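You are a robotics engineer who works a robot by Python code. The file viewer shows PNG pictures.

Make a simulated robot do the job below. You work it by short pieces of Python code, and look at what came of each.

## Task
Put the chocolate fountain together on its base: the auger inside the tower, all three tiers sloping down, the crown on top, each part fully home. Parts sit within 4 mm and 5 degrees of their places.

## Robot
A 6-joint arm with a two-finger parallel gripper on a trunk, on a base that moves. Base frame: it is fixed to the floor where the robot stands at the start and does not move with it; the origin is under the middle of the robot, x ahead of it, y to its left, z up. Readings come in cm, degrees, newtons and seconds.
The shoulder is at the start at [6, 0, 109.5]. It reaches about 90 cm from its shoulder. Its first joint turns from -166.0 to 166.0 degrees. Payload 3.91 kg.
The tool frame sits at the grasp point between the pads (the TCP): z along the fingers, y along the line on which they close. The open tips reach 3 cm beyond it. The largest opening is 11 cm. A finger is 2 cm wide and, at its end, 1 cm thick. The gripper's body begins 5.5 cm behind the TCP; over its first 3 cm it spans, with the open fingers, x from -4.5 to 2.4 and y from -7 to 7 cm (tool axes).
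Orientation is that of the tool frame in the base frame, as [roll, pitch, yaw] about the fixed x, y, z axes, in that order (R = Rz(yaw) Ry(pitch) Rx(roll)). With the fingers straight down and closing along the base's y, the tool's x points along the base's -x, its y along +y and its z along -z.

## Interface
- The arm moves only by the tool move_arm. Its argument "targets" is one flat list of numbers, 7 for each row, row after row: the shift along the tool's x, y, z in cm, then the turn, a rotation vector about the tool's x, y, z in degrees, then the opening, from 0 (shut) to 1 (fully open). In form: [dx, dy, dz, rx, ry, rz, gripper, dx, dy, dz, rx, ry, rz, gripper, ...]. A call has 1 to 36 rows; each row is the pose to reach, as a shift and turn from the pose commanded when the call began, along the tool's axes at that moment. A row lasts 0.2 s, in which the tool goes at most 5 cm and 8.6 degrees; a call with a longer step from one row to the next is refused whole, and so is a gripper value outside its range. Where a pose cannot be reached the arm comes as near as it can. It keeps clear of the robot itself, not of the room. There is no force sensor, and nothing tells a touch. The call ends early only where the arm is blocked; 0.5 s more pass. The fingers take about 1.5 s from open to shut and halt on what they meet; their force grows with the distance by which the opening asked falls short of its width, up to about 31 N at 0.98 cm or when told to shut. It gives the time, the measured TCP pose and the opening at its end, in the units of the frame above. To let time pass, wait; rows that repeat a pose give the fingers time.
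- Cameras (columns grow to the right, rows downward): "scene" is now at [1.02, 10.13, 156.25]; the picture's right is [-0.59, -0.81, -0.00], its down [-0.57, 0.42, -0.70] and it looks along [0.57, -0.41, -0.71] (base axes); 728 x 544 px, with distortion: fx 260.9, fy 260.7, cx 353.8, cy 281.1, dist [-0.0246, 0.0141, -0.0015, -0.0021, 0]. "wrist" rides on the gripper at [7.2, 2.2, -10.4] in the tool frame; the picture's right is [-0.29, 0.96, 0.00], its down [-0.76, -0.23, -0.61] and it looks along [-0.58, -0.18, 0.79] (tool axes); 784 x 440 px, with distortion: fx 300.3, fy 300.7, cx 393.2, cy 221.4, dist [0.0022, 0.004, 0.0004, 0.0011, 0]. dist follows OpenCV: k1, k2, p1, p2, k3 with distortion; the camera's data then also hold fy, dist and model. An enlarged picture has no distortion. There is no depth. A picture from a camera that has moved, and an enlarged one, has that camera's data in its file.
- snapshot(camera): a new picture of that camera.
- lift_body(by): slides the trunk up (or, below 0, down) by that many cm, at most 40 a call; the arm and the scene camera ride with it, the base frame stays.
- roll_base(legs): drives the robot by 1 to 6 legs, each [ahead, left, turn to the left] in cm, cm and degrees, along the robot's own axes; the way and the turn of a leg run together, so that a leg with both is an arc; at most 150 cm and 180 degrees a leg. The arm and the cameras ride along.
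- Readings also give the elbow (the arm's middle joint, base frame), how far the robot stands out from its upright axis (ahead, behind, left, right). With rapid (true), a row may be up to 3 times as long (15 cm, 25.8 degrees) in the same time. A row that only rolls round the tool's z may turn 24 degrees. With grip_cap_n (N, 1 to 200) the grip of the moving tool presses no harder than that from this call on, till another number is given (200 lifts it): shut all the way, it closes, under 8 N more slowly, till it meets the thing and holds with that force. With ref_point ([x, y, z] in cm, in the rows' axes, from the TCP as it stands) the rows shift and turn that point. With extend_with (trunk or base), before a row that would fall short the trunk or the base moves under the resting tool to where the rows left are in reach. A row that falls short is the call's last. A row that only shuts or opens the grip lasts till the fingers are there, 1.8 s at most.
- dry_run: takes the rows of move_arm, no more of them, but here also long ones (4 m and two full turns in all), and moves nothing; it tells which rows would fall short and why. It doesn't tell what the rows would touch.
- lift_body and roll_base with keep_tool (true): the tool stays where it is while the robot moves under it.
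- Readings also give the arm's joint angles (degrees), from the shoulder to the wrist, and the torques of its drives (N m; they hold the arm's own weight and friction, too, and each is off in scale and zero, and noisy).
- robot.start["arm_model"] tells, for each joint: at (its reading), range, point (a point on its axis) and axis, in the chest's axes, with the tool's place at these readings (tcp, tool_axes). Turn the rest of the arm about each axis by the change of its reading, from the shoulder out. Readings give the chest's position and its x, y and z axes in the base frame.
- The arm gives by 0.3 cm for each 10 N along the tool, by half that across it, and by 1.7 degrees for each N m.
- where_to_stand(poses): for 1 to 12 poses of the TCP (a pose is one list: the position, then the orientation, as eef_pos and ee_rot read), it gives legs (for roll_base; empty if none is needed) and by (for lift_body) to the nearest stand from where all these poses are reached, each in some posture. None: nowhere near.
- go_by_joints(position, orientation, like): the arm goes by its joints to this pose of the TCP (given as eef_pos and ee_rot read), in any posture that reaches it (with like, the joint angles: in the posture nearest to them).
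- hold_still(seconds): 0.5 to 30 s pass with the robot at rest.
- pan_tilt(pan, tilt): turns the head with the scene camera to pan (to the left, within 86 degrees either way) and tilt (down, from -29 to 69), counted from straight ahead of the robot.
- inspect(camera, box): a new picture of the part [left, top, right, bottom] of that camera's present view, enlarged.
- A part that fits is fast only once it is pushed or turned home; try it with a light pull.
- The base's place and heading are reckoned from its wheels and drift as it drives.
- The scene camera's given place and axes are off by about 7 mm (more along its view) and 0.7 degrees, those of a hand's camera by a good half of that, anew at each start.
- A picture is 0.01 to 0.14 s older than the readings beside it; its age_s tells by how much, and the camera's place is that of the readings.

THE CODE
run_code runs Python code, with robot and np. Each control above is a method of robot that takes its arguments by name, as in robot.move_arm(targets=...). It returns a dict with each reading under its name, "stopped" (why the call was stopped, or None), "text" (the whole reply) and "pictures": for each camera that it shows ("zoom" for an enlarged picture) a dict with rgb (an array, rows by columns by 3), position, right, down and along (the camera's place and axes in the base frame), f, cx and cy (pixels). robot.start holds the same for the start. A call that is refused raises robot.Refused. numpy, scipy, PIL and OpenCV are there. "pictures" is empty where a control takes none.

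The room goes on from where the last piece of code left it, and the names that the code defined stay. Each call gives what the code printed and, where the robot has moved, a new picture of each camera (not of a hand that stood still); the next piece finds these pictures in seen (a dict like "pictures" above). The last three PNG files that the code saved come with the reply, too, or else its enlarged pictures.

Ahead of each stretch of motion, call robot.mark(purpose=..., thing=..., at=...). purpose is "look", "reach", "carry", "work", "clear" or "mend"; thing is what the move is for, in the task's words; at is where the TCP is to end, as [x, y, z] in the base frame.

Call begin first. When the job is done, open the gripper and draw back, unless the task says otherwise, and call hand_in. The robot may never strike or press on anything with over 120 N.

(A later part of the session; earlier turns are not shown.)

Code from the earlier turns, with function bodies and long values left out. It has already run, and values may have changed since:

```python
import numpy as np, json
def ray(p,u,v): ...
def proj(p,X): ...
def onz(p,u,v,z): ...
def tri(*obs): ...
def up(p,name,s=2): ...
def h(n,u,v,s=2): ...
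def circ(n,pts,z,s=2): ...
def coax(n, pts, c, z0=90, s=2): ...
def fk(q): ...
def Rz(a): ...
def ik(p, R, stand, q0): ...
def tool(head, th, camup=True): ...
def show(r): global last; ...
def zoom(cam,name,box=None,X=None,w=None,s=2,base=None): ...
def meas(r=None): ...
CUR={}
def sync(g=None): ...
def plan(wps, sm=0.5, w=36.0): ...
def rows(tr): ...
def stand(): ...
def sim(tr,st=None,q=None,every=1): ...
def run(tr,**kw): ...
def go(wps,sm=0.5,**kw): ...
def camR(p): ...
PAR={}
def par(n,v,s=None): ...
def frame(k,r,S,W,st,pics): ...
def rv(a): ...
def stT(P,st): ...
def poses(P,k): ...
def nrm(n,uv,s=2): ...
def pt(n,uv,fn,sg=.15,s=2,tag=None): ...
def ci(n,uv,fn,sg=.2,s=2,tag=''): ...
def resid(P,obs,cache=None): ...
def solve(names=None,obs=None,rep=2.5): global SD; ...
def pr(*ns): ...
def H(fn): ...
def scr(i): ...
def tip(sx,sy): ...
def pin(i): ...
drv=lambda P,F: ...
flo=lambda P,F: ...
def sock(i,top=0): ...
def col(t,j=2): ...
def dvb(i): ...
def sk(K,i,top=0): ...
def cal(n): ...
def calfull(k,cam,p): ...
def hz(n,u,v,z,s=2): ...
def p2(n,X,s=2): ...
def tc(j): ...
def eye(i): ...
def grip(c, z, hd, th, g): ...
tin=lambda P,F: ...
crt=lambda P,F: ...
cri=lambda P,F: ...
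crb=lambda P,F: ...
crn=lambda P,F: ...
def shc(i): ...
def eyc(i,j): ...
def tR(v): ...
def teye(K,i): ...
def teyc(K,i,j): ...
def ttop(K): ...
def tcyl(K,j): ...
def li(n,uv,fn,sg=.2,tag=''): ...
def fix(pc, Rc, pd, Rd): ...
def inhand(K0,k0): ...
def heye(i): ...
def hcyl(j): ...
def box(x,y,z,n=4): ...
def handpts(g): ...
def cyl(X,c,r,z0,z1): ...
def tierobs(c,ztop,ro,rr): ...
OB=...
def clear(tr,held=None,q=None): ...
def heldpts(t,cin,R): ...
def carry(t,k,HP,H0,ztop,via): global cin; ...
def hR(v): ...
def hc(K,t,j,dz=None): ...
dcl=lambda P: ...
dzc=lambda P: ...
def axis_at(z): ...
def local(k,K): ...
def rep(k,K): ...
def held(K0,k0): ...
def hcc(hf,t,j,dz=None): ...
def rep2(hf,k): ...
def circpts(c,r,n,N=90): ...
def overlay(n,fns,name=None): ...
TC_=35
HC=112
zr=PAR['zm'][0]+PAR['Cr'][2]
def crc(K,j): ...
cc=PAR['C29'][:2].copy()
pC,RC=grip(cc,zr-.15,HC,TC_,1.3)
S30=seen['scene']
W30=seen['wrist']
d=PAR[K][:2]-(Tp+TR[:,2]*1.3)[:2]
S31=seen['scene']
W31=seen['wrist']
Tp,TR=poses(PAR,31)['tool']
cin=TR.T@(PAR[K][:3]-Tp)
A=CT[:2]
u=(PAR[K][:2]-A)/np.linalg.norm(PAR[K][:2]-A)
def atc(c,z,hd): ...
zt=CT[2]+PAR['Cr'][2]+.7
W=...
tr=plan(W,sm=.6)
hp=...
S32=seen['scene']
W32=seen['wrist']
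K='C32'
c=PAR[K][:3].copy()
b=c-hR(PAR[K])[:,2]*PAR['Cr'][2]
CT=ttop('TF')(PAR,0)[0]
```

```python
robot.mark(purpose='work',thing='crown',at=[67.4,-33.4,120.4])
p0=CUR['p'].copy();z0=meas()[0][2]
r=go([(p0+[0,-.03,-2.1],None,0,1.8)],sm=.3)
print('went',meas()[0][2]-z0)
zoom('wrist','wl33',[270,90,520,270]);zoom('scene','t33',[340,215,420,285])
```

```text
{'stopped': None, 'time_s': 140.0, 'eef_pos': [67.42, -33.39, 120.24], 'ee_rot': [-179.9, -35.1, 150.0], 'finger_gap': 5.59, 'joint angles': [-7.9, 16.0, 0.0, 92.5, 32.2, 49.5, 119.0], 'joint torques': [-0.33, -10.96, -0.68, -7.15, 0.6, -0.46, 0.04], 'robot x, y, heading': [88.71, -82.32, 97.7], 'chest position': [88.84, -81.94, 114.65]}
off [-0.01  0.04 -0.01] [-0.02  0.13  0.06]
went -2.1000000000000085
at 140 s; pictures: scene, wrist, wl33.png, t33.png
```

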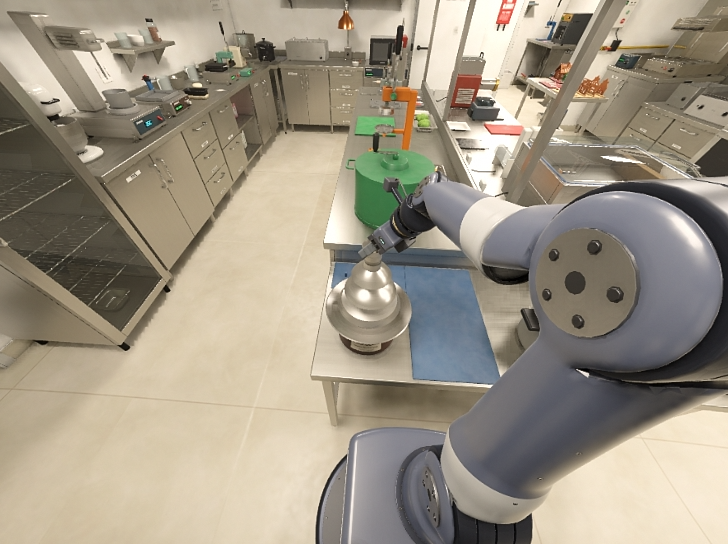

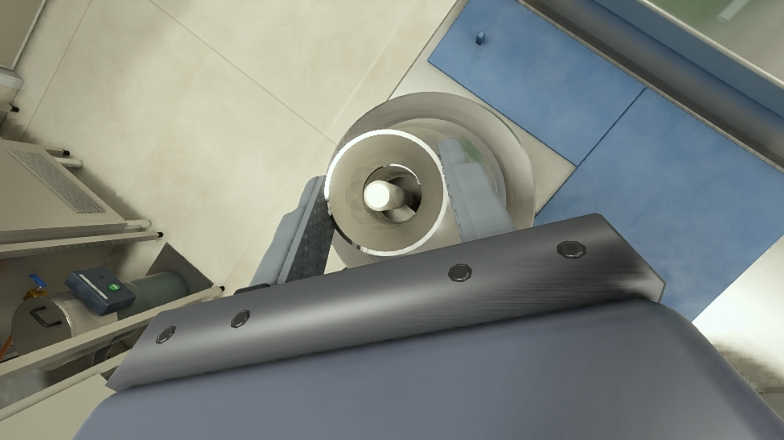

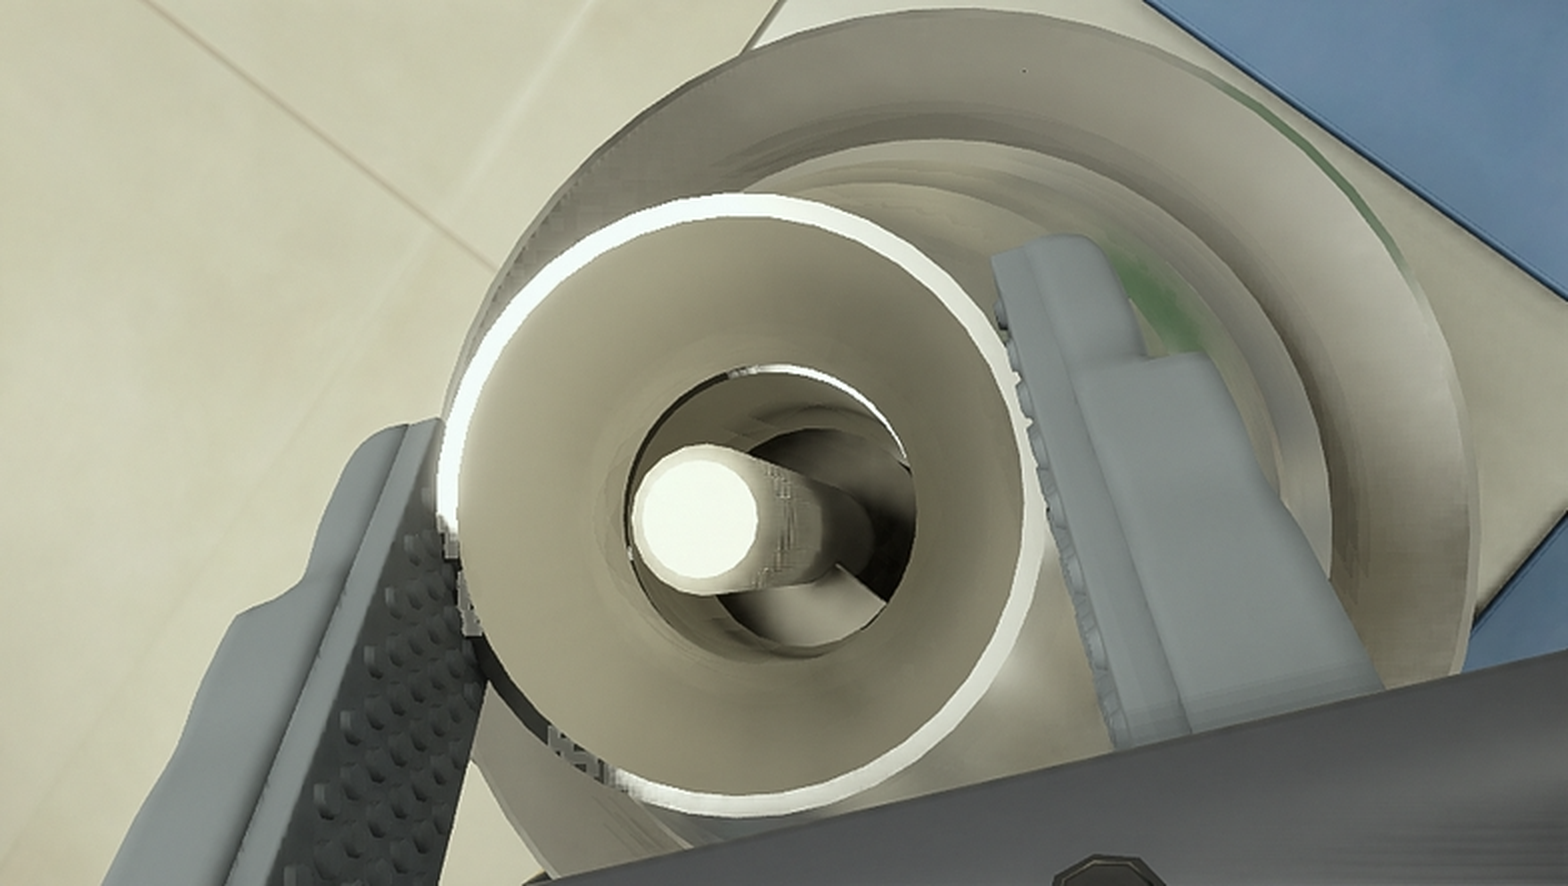

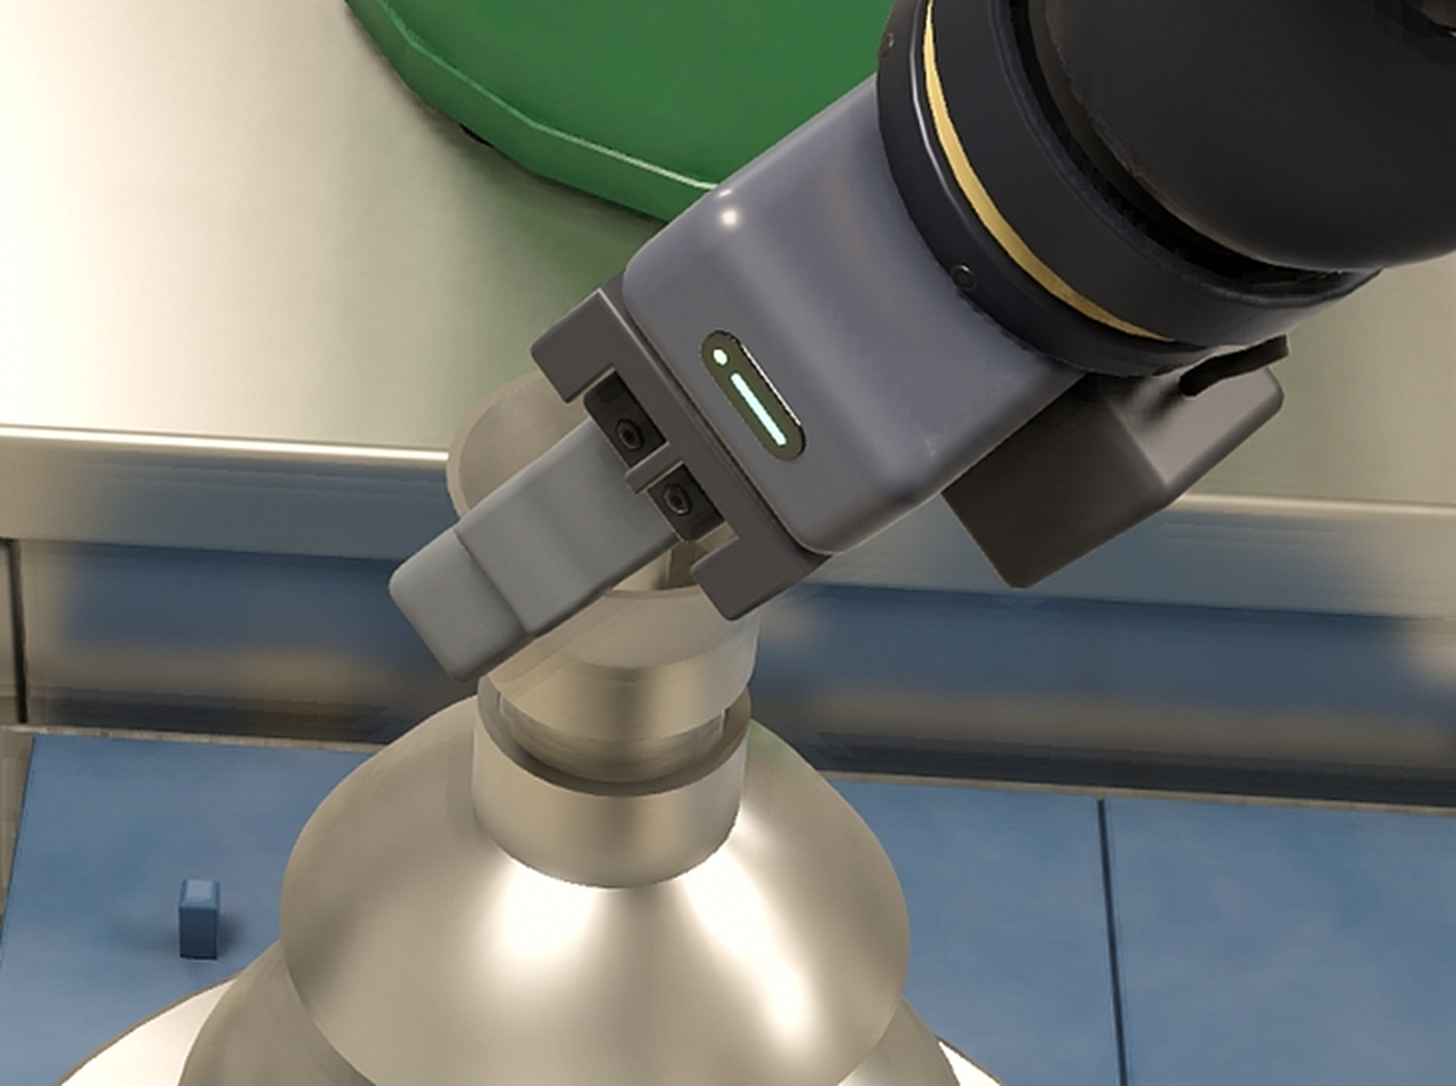

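```python
z1=meas()[0][2]
r=go([(CUR['p']+[0,0,-.55],None,0,1.2)],sm=.2)
print('went',meas()[0][2]-z1)
zoom('wrist','wl34',[270,90,520,270]);zoom('scene','t34',[340,215,420,285])
```

```text
{'stopped': None, 'time_s': 140.9, 'eef_pos': [67.54, -33.37, 120.13], 'ee_rot': [180.0, -35.5, 150.1], 'finger_gap': 5.59, 'joint angles': [-7.7, 16.1, 0.0, 93.1, 32.8, 48.9, 118.2], 'joint torques': [0.4, -9.41, -0.5, -4.75, -0.21, -0.01, 0.01], 'robot x, y, heading': [88.71, -82.32, 97.7], 'chest position': [88.84, -81.97, 114.67]}
off [0.11 0.06 0.43] [0.25 0.43 0.1 ]
went -0.10999999999999943
at 141 s; pictures: scene, wrist, wl34.png, t34.png
```

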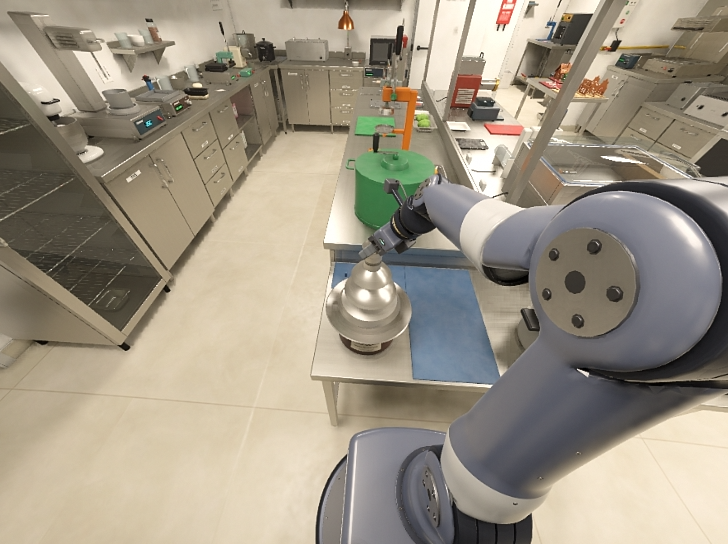

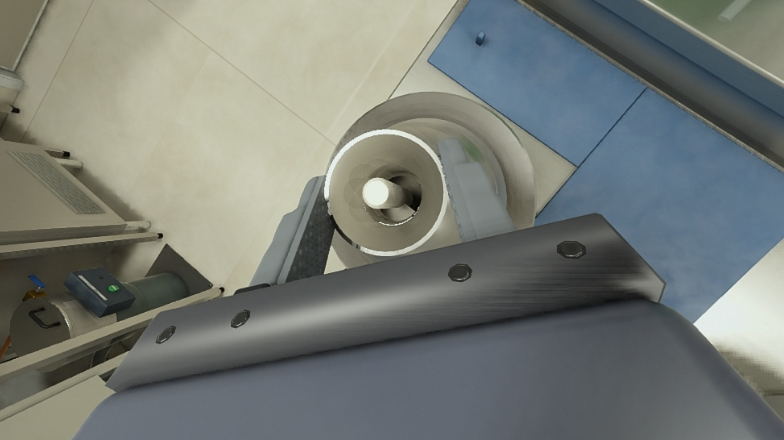

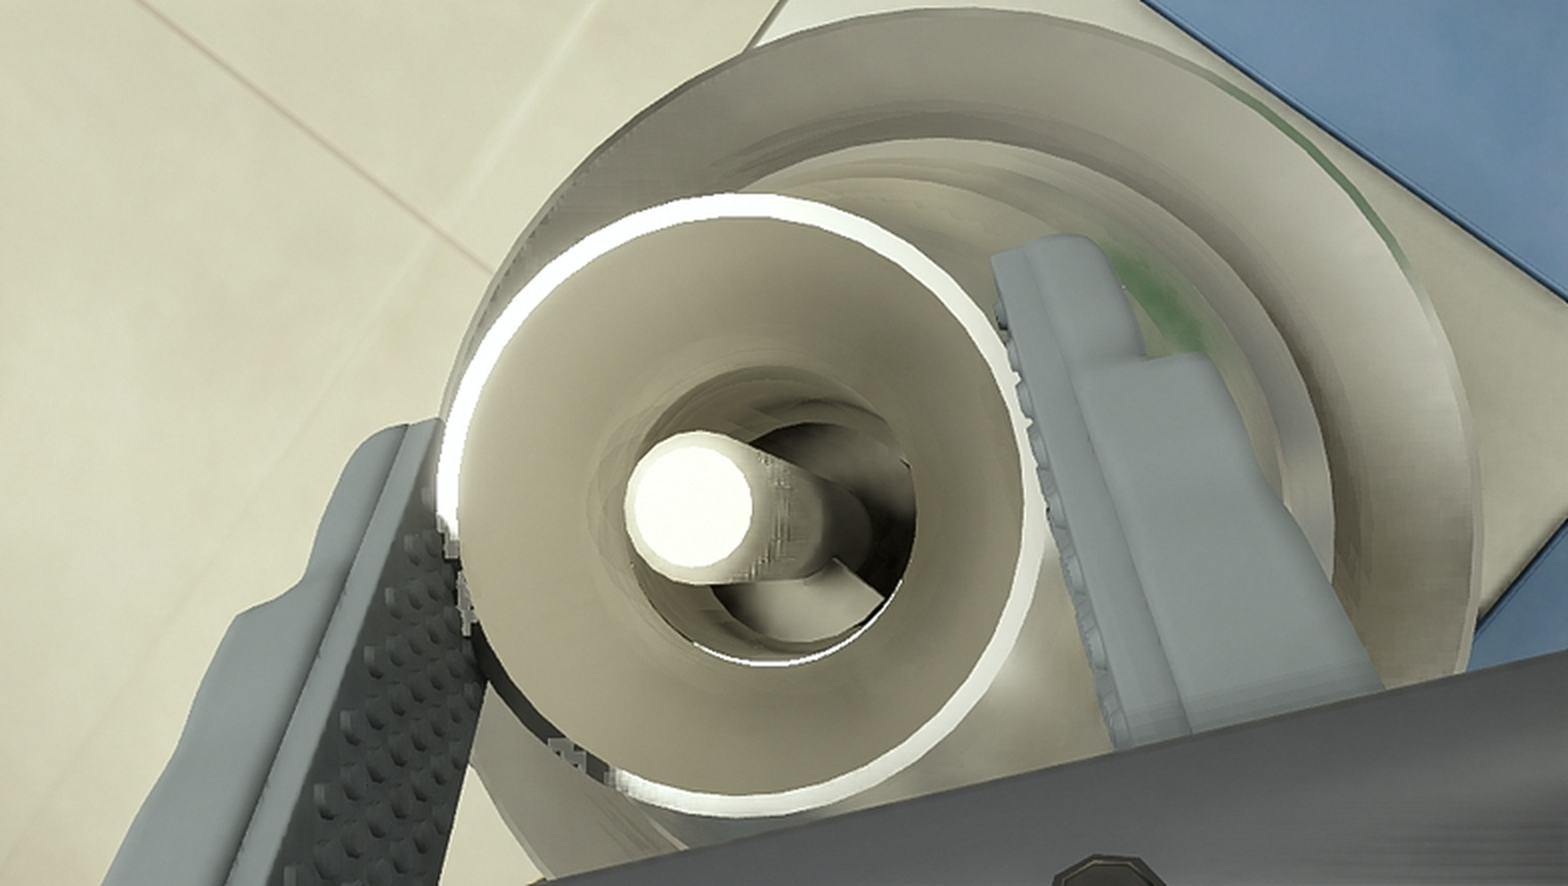

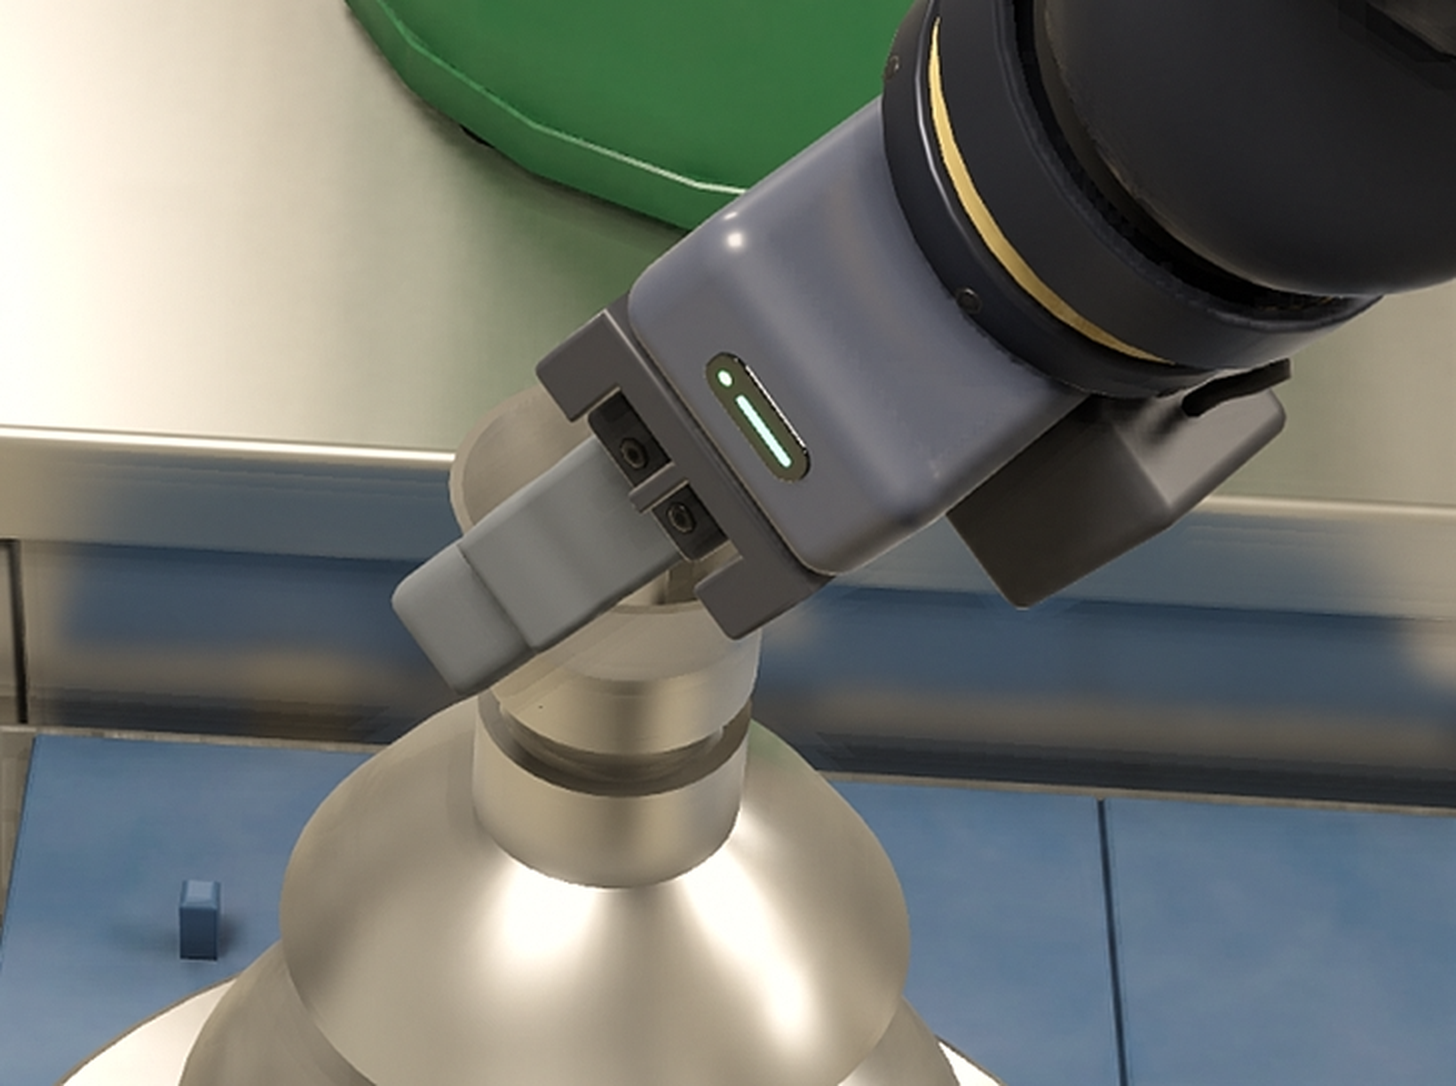

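```python
OB['crown']=[(CT[:2],2.95,115.3,119.05)]
robot.mark(purpose='clear',thing='crown',at=[81,-41,128])
r=go([(CUR['p']+[0,0,.4],None,8.5,2)],sm=.2,grip_cap_n=200)
p0=CUR['p'].copy();R0=CUR['R'].copy()
tr=plan([(p0-R0[:,2]*5.5,None,9.5,10),(np.array([81,-41,128.]),tool(148,48),11,16)])
clear(tr)
r=run(tr)
zoom('scene','t35',[315,228,435,360]);zoom('scene','c35',[345,232,405,285])
```

```text
{'stopped': None, 'time_s': 143.5, 'eef_pos': [67.46, -33.35, 120.12], 'ee_rot': [-180.0, -35.2, 150.1], 'finger_gap': 8.48, 'joint angles': [-8.0, 16.0, 0.0, 92.8, 32.3, 49.1, 118.9], 'joint torques': [-0.31, -11.65, -0.72, -7.41, 0.45, -0.44, 0.02], 'robot x, y, heading': [88.71, -82.32, 97.7], 'chest position': [88.84, -81.95, 114.65]}
off [0.03 0.08 0.02] [0.1  0.17 0.1 ]
10 rows, max dq 6 end q [ 20.  -3. 104.  49.  68.  95.] {('fing', 'tower'): (2.44, 0), ('fing', 'S'): (3.48, 0), ('fing', 'crown'): (1.29, 0)}
{'stopped': None, 'time_s': 146.3, 'eef_pos': [81.08, -40.9, 127.89], 'ee_rot': [179.8, -47.9, 148.0], 'finger_gap': 10.99, 'joint angles': [20.2, -2.7, 0.0, 103.6, 48.7, 68.3, 94.9], 'joint torques': [-0.34, -5.25, -0.34, -7.78, 0.79, -0.12, 0.04], 'robot x, y, heading': [88.71, -82.32, 97.7], 'chest position': [88.87, -81.99, 114.65]}
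off [ 0.08  0.1  -0.11] [ 0.06 -0.16 -0.15]
at 146 s; pictures: scene, wrist, t35.png, c35.png
```

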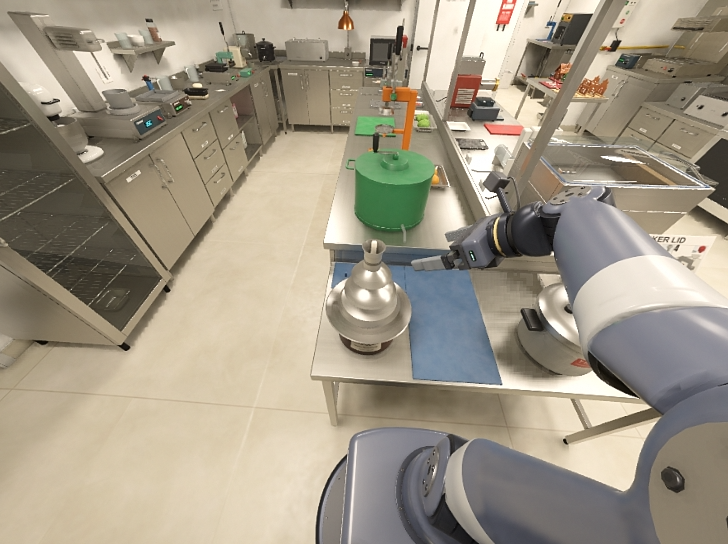

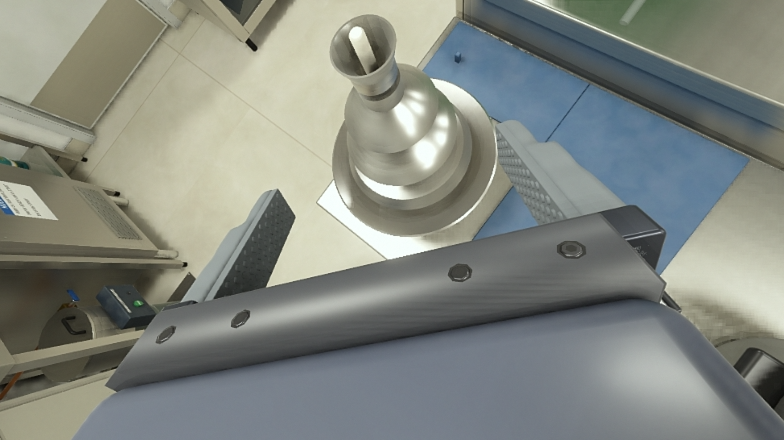

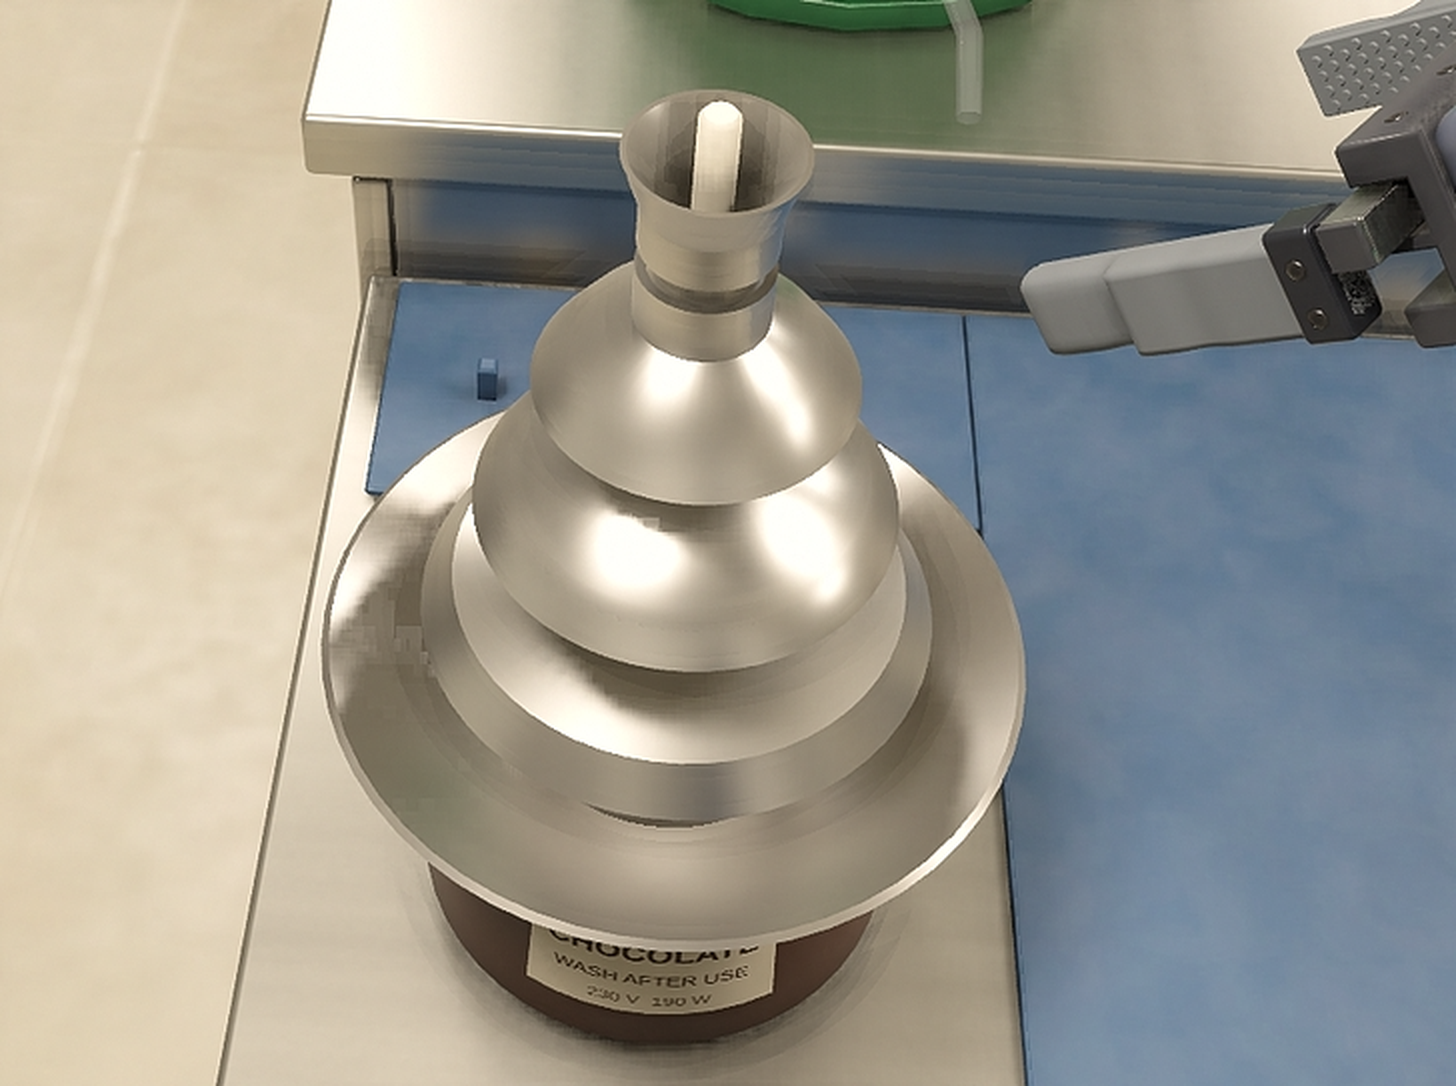

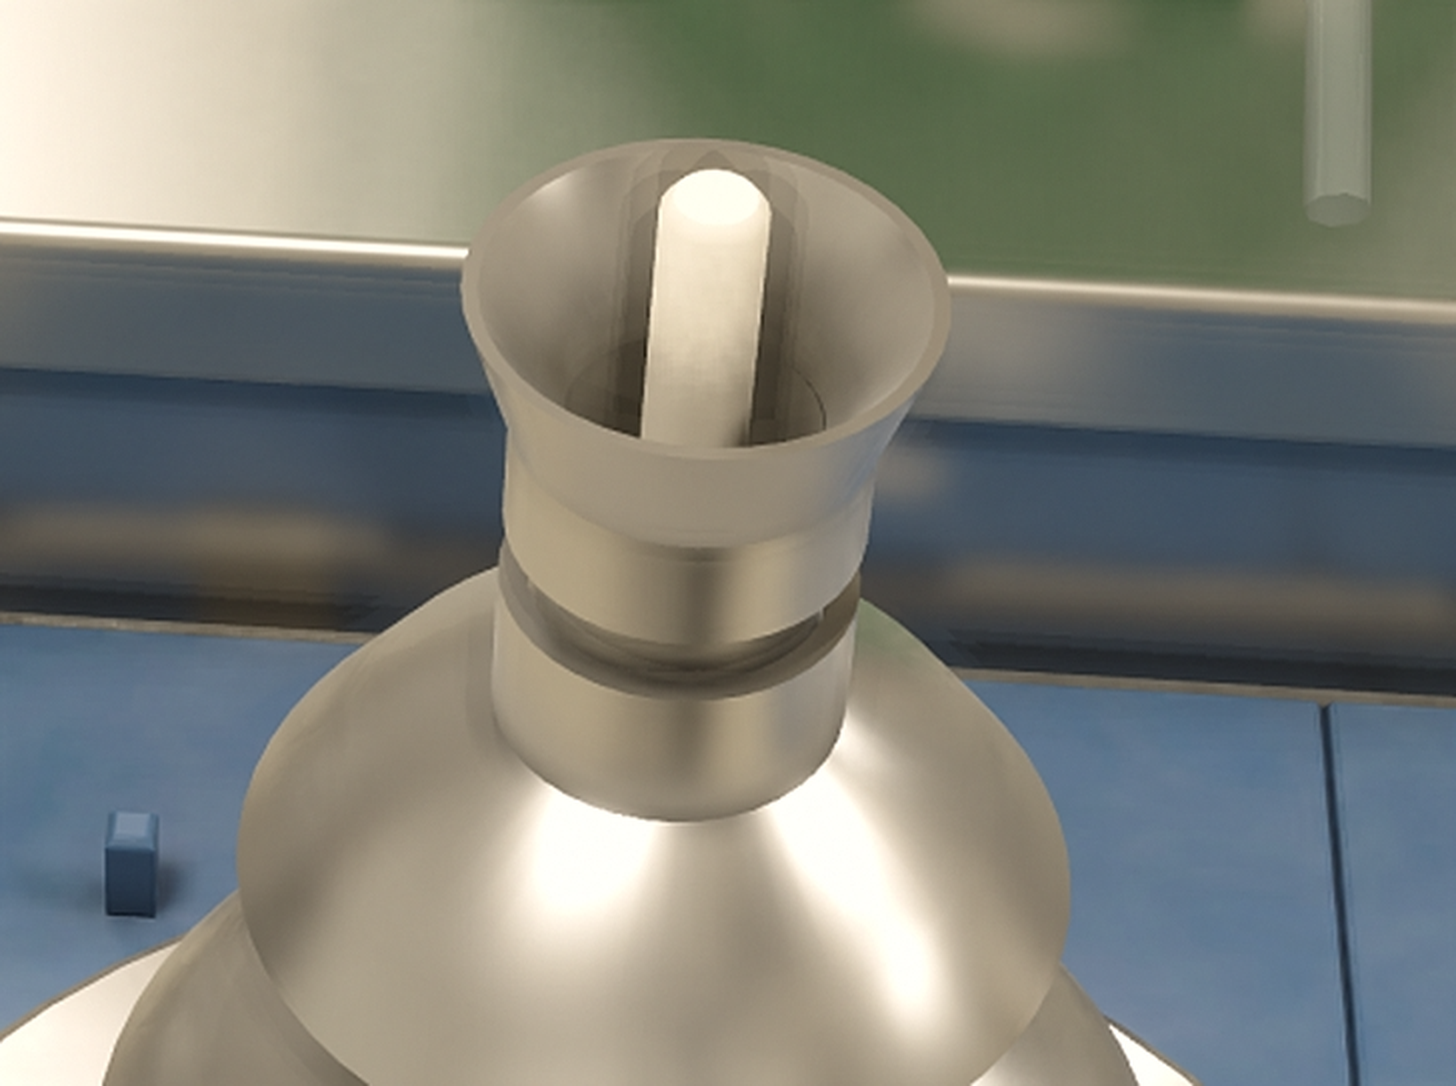

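```python
S35=seen['scene'];W35=seen['wrist']
zoom('wrist','wf35',[300,5,520,245]);zoom('wrist','wg35',[310,5,450,135]);frame(35,last,S35,W35,2,['wf35','wg35','t35','c35'])
par('fC',[*CT[:2],CT[2]+PAR['Cr'][2]-PAR['Cr'][6],0,0],[1,1,1,5,5])
overlay('wf35',[crc('fC',3),hc('fL','Tl',4,dzc),hc('fM','Tm',4,dzc),hc('fS','Ts',4,dzc)])
```

```text
at 146 s; pictures: wf35.png, wg35.png, wf35_o.png
```

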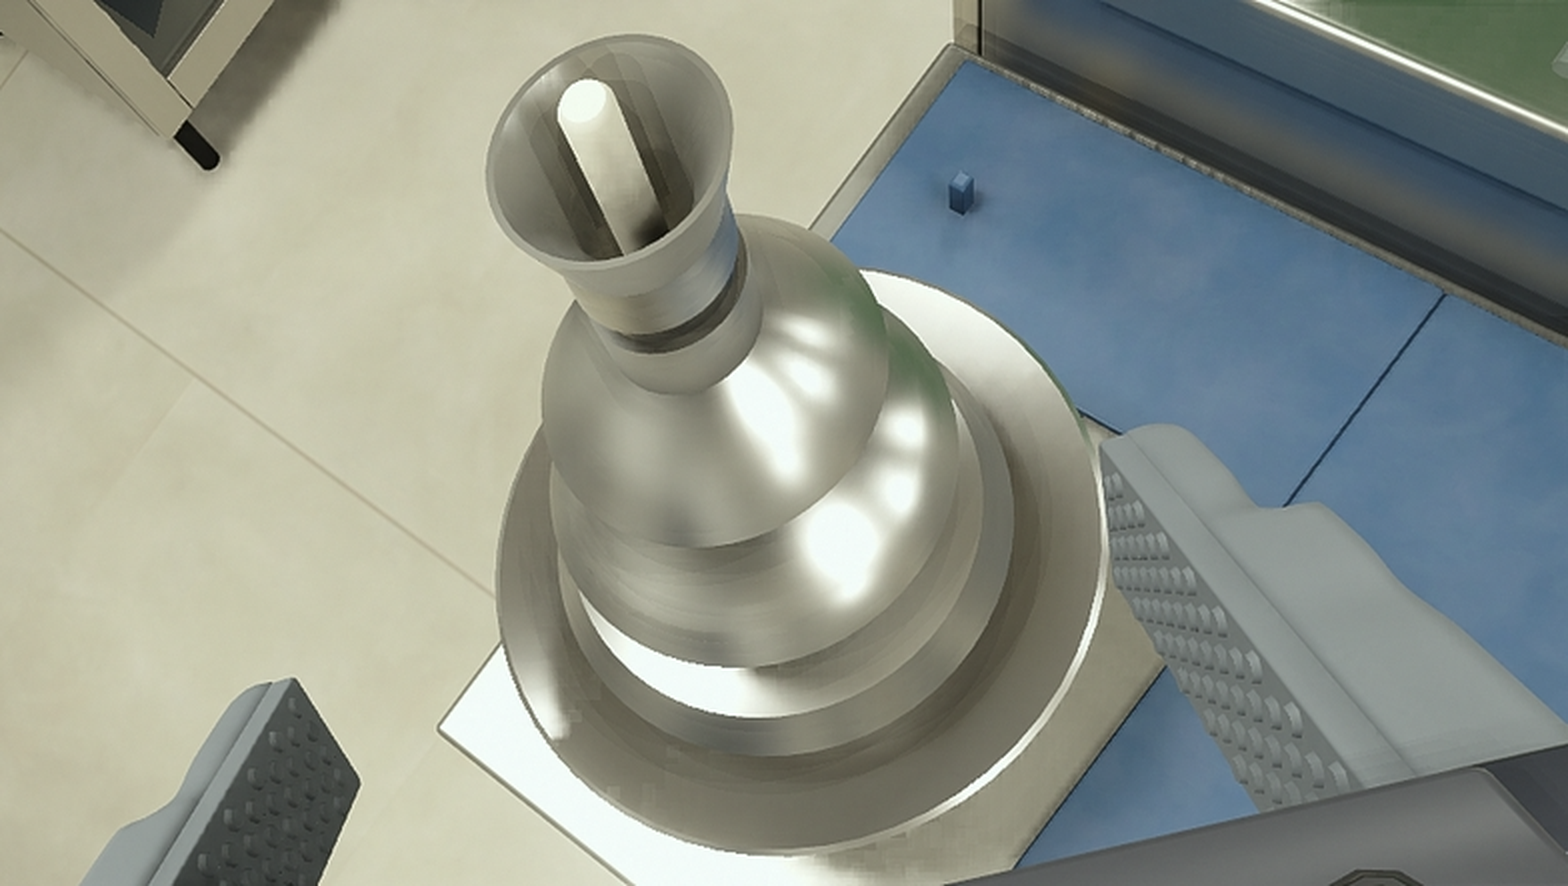

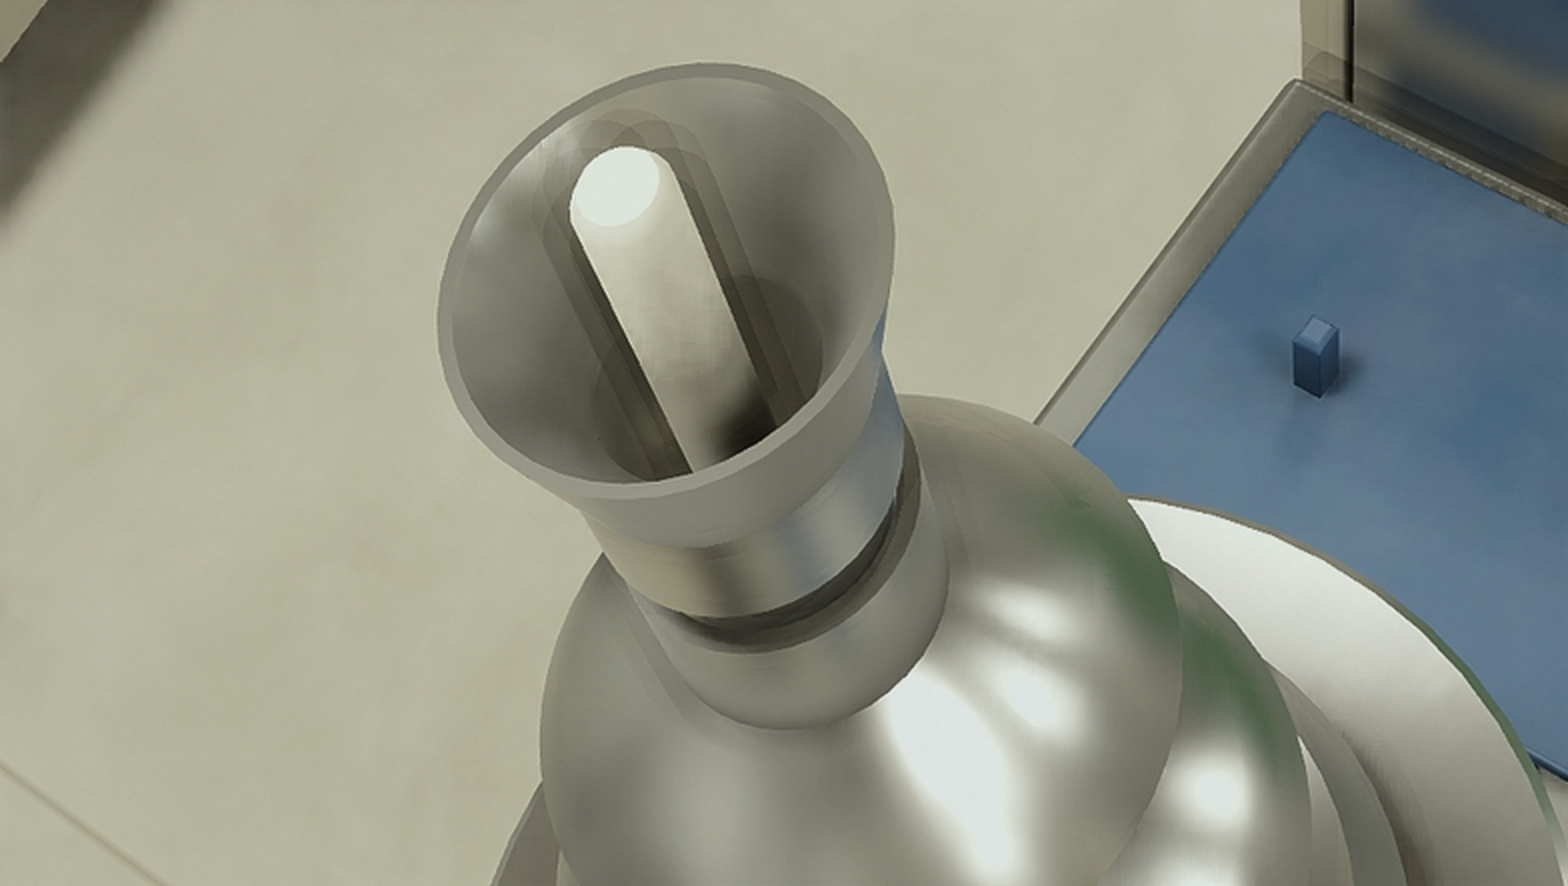

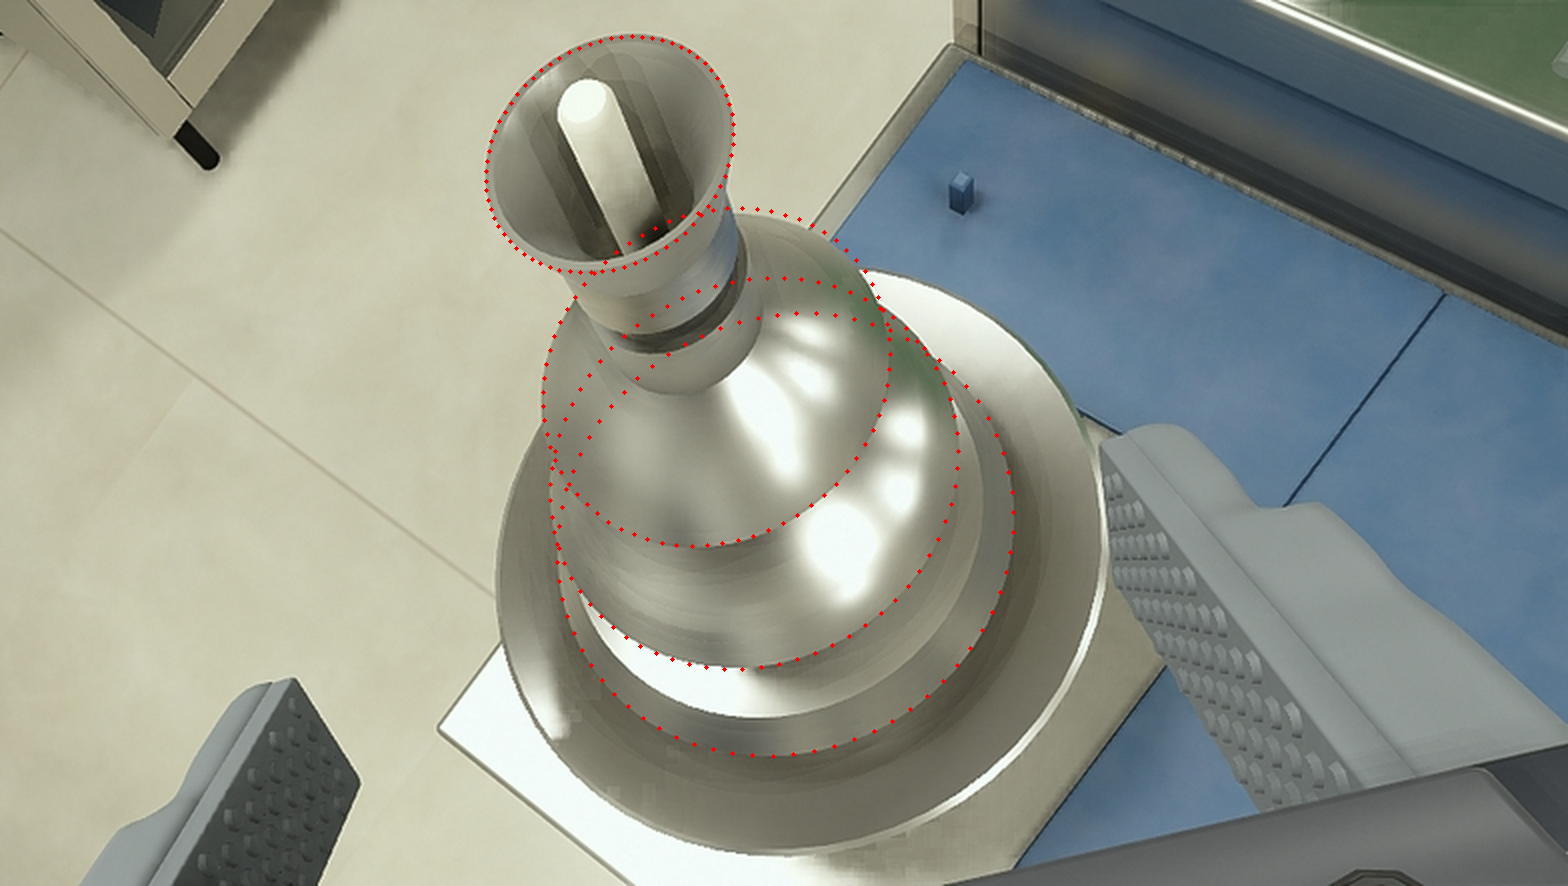

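```python
for KK,z in (('gL',102.4),('gM',108.4),('gS',114.4)): par(KK,[*CT[:2],z,0,0],[.3,.3,1,5,5])
ci('wg35',[(437,320),(712,63),(895,235),(620,499)],crc('fC',3),.3);ci('c35',[(461,282),(700,138),(951,302),(720,460)],crc('fC',3),.2);ci('c35',[(700,643),(560,604)],crc('fC',5),.3);ci('wg35',[(730,617)],crc('fC',5),.3)
ci('wg35',[(540,735),(1182,645)],hc('gS','Ts',4,dzc),.3);ci('wf35',[(695,548)],hc('gS','Ts',4,dzc),.3);ci('wg35',[(755,653),(920,470)],hc('gS','Ts',2),.3)
ci('c35',[(237,855),(1071,890)],hc('gS','Ts',4,dzc),.2);ci('t35',[(700,505)],hc('gS','Ts',4,dzc),.3);ci('c35',[(680,700)],hc('gS','Ts',2),.2)
ci('wf35',[(959,445),(735,667),(550,485)],hc('gM','Tm',4,dzc),.35);ci('t35',[(472,505),(900,520),(690,672)],hc('gM','Tm',4,dzc),.3)
ci('wf35',[(1014,515),(775,756)],hc('gL','Tl',4,dzc),.35);ci('t35',[(420,605),(932,628),(680,821)],hc('gL','Tl',4,dzc),.3)
par('Af',PAR['At'].copy());pt('wg35',(617,186),'Af',.2);pt('c35',(716,197),'Af',.3)
pt('wf35',(442,729),'cR',.3)
solve();B=PAR['B'][:2]
exp=dict(gL=PAR['TF'][2]+PAR['Tz'][0]+PAR['cl'][0],gM=PAR['TF'][2]+PAR['Tz'][1]+PAR['cl'][0],gS=PAR['TF'][2]+PAR['Tz'][2]+PAR['cl'][0],fC=PAR['TF'][2]+PAR['Tz'][3]+PAR['Cr'][2]-PAR['Cr'][6])
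for k,z in exp.items(): print(k,'off axis mm',((PAR[k][:2]-B)*10).round(1),'height err mm',round((PAR[k][2]-z)*10,1),'tilt deg',round(np.hypot(*PAR[k][3:]),1),'sd',SD[k])
print('auger tip off axis mm',(PAR['Af'][:2]-B)*10,'height err mm',10*(PAR['Af'][2]-(PAR['B'][4]+PAR['A'][2]-PAR['zm'][0])))
print('tower',(PAR['TF'][:2]-B)*10,10*(PAR['TF'][2]-PAR['sh'][0]),PAR['TF'][3:5])
```

```text
it 3 rms 0.42
  big we10  [-0.3 -3.3]
  big wt15  [-0.6  2.8]
gL off axis mm [-0.8 -0. ] height err mm 1.7 tilt deg 0.5 sd [0.21 0.21 0.38 2.23 2.37]
gM off axis mm [-0.7 -0.8] height err mm 2.1 tilt deg 0.9 sd [0.15 0.21 0.27 2.45 1.82]
gS off axis mm [-0.9  0.7] height err mm 1.5 tilt deg 0.3 sd [0.07 0.06 0.11 0.6  0.56]
fC off axis mm [-0.6  0.1] height err mm 1.1 tilt deg 0.4 sd [0.06 0.05 0.08 0.59 1.04]
auger tip off axis mm [-0.42 -0.22] height err mm 1.4945710395177514
tower [-0.07  0.04] 0.1256540410813045 [-0.03 -0.13]
at 146 s; pictures: none, as the robot has not moved
```

Request:
hand_in()

```text
Handed in.
```

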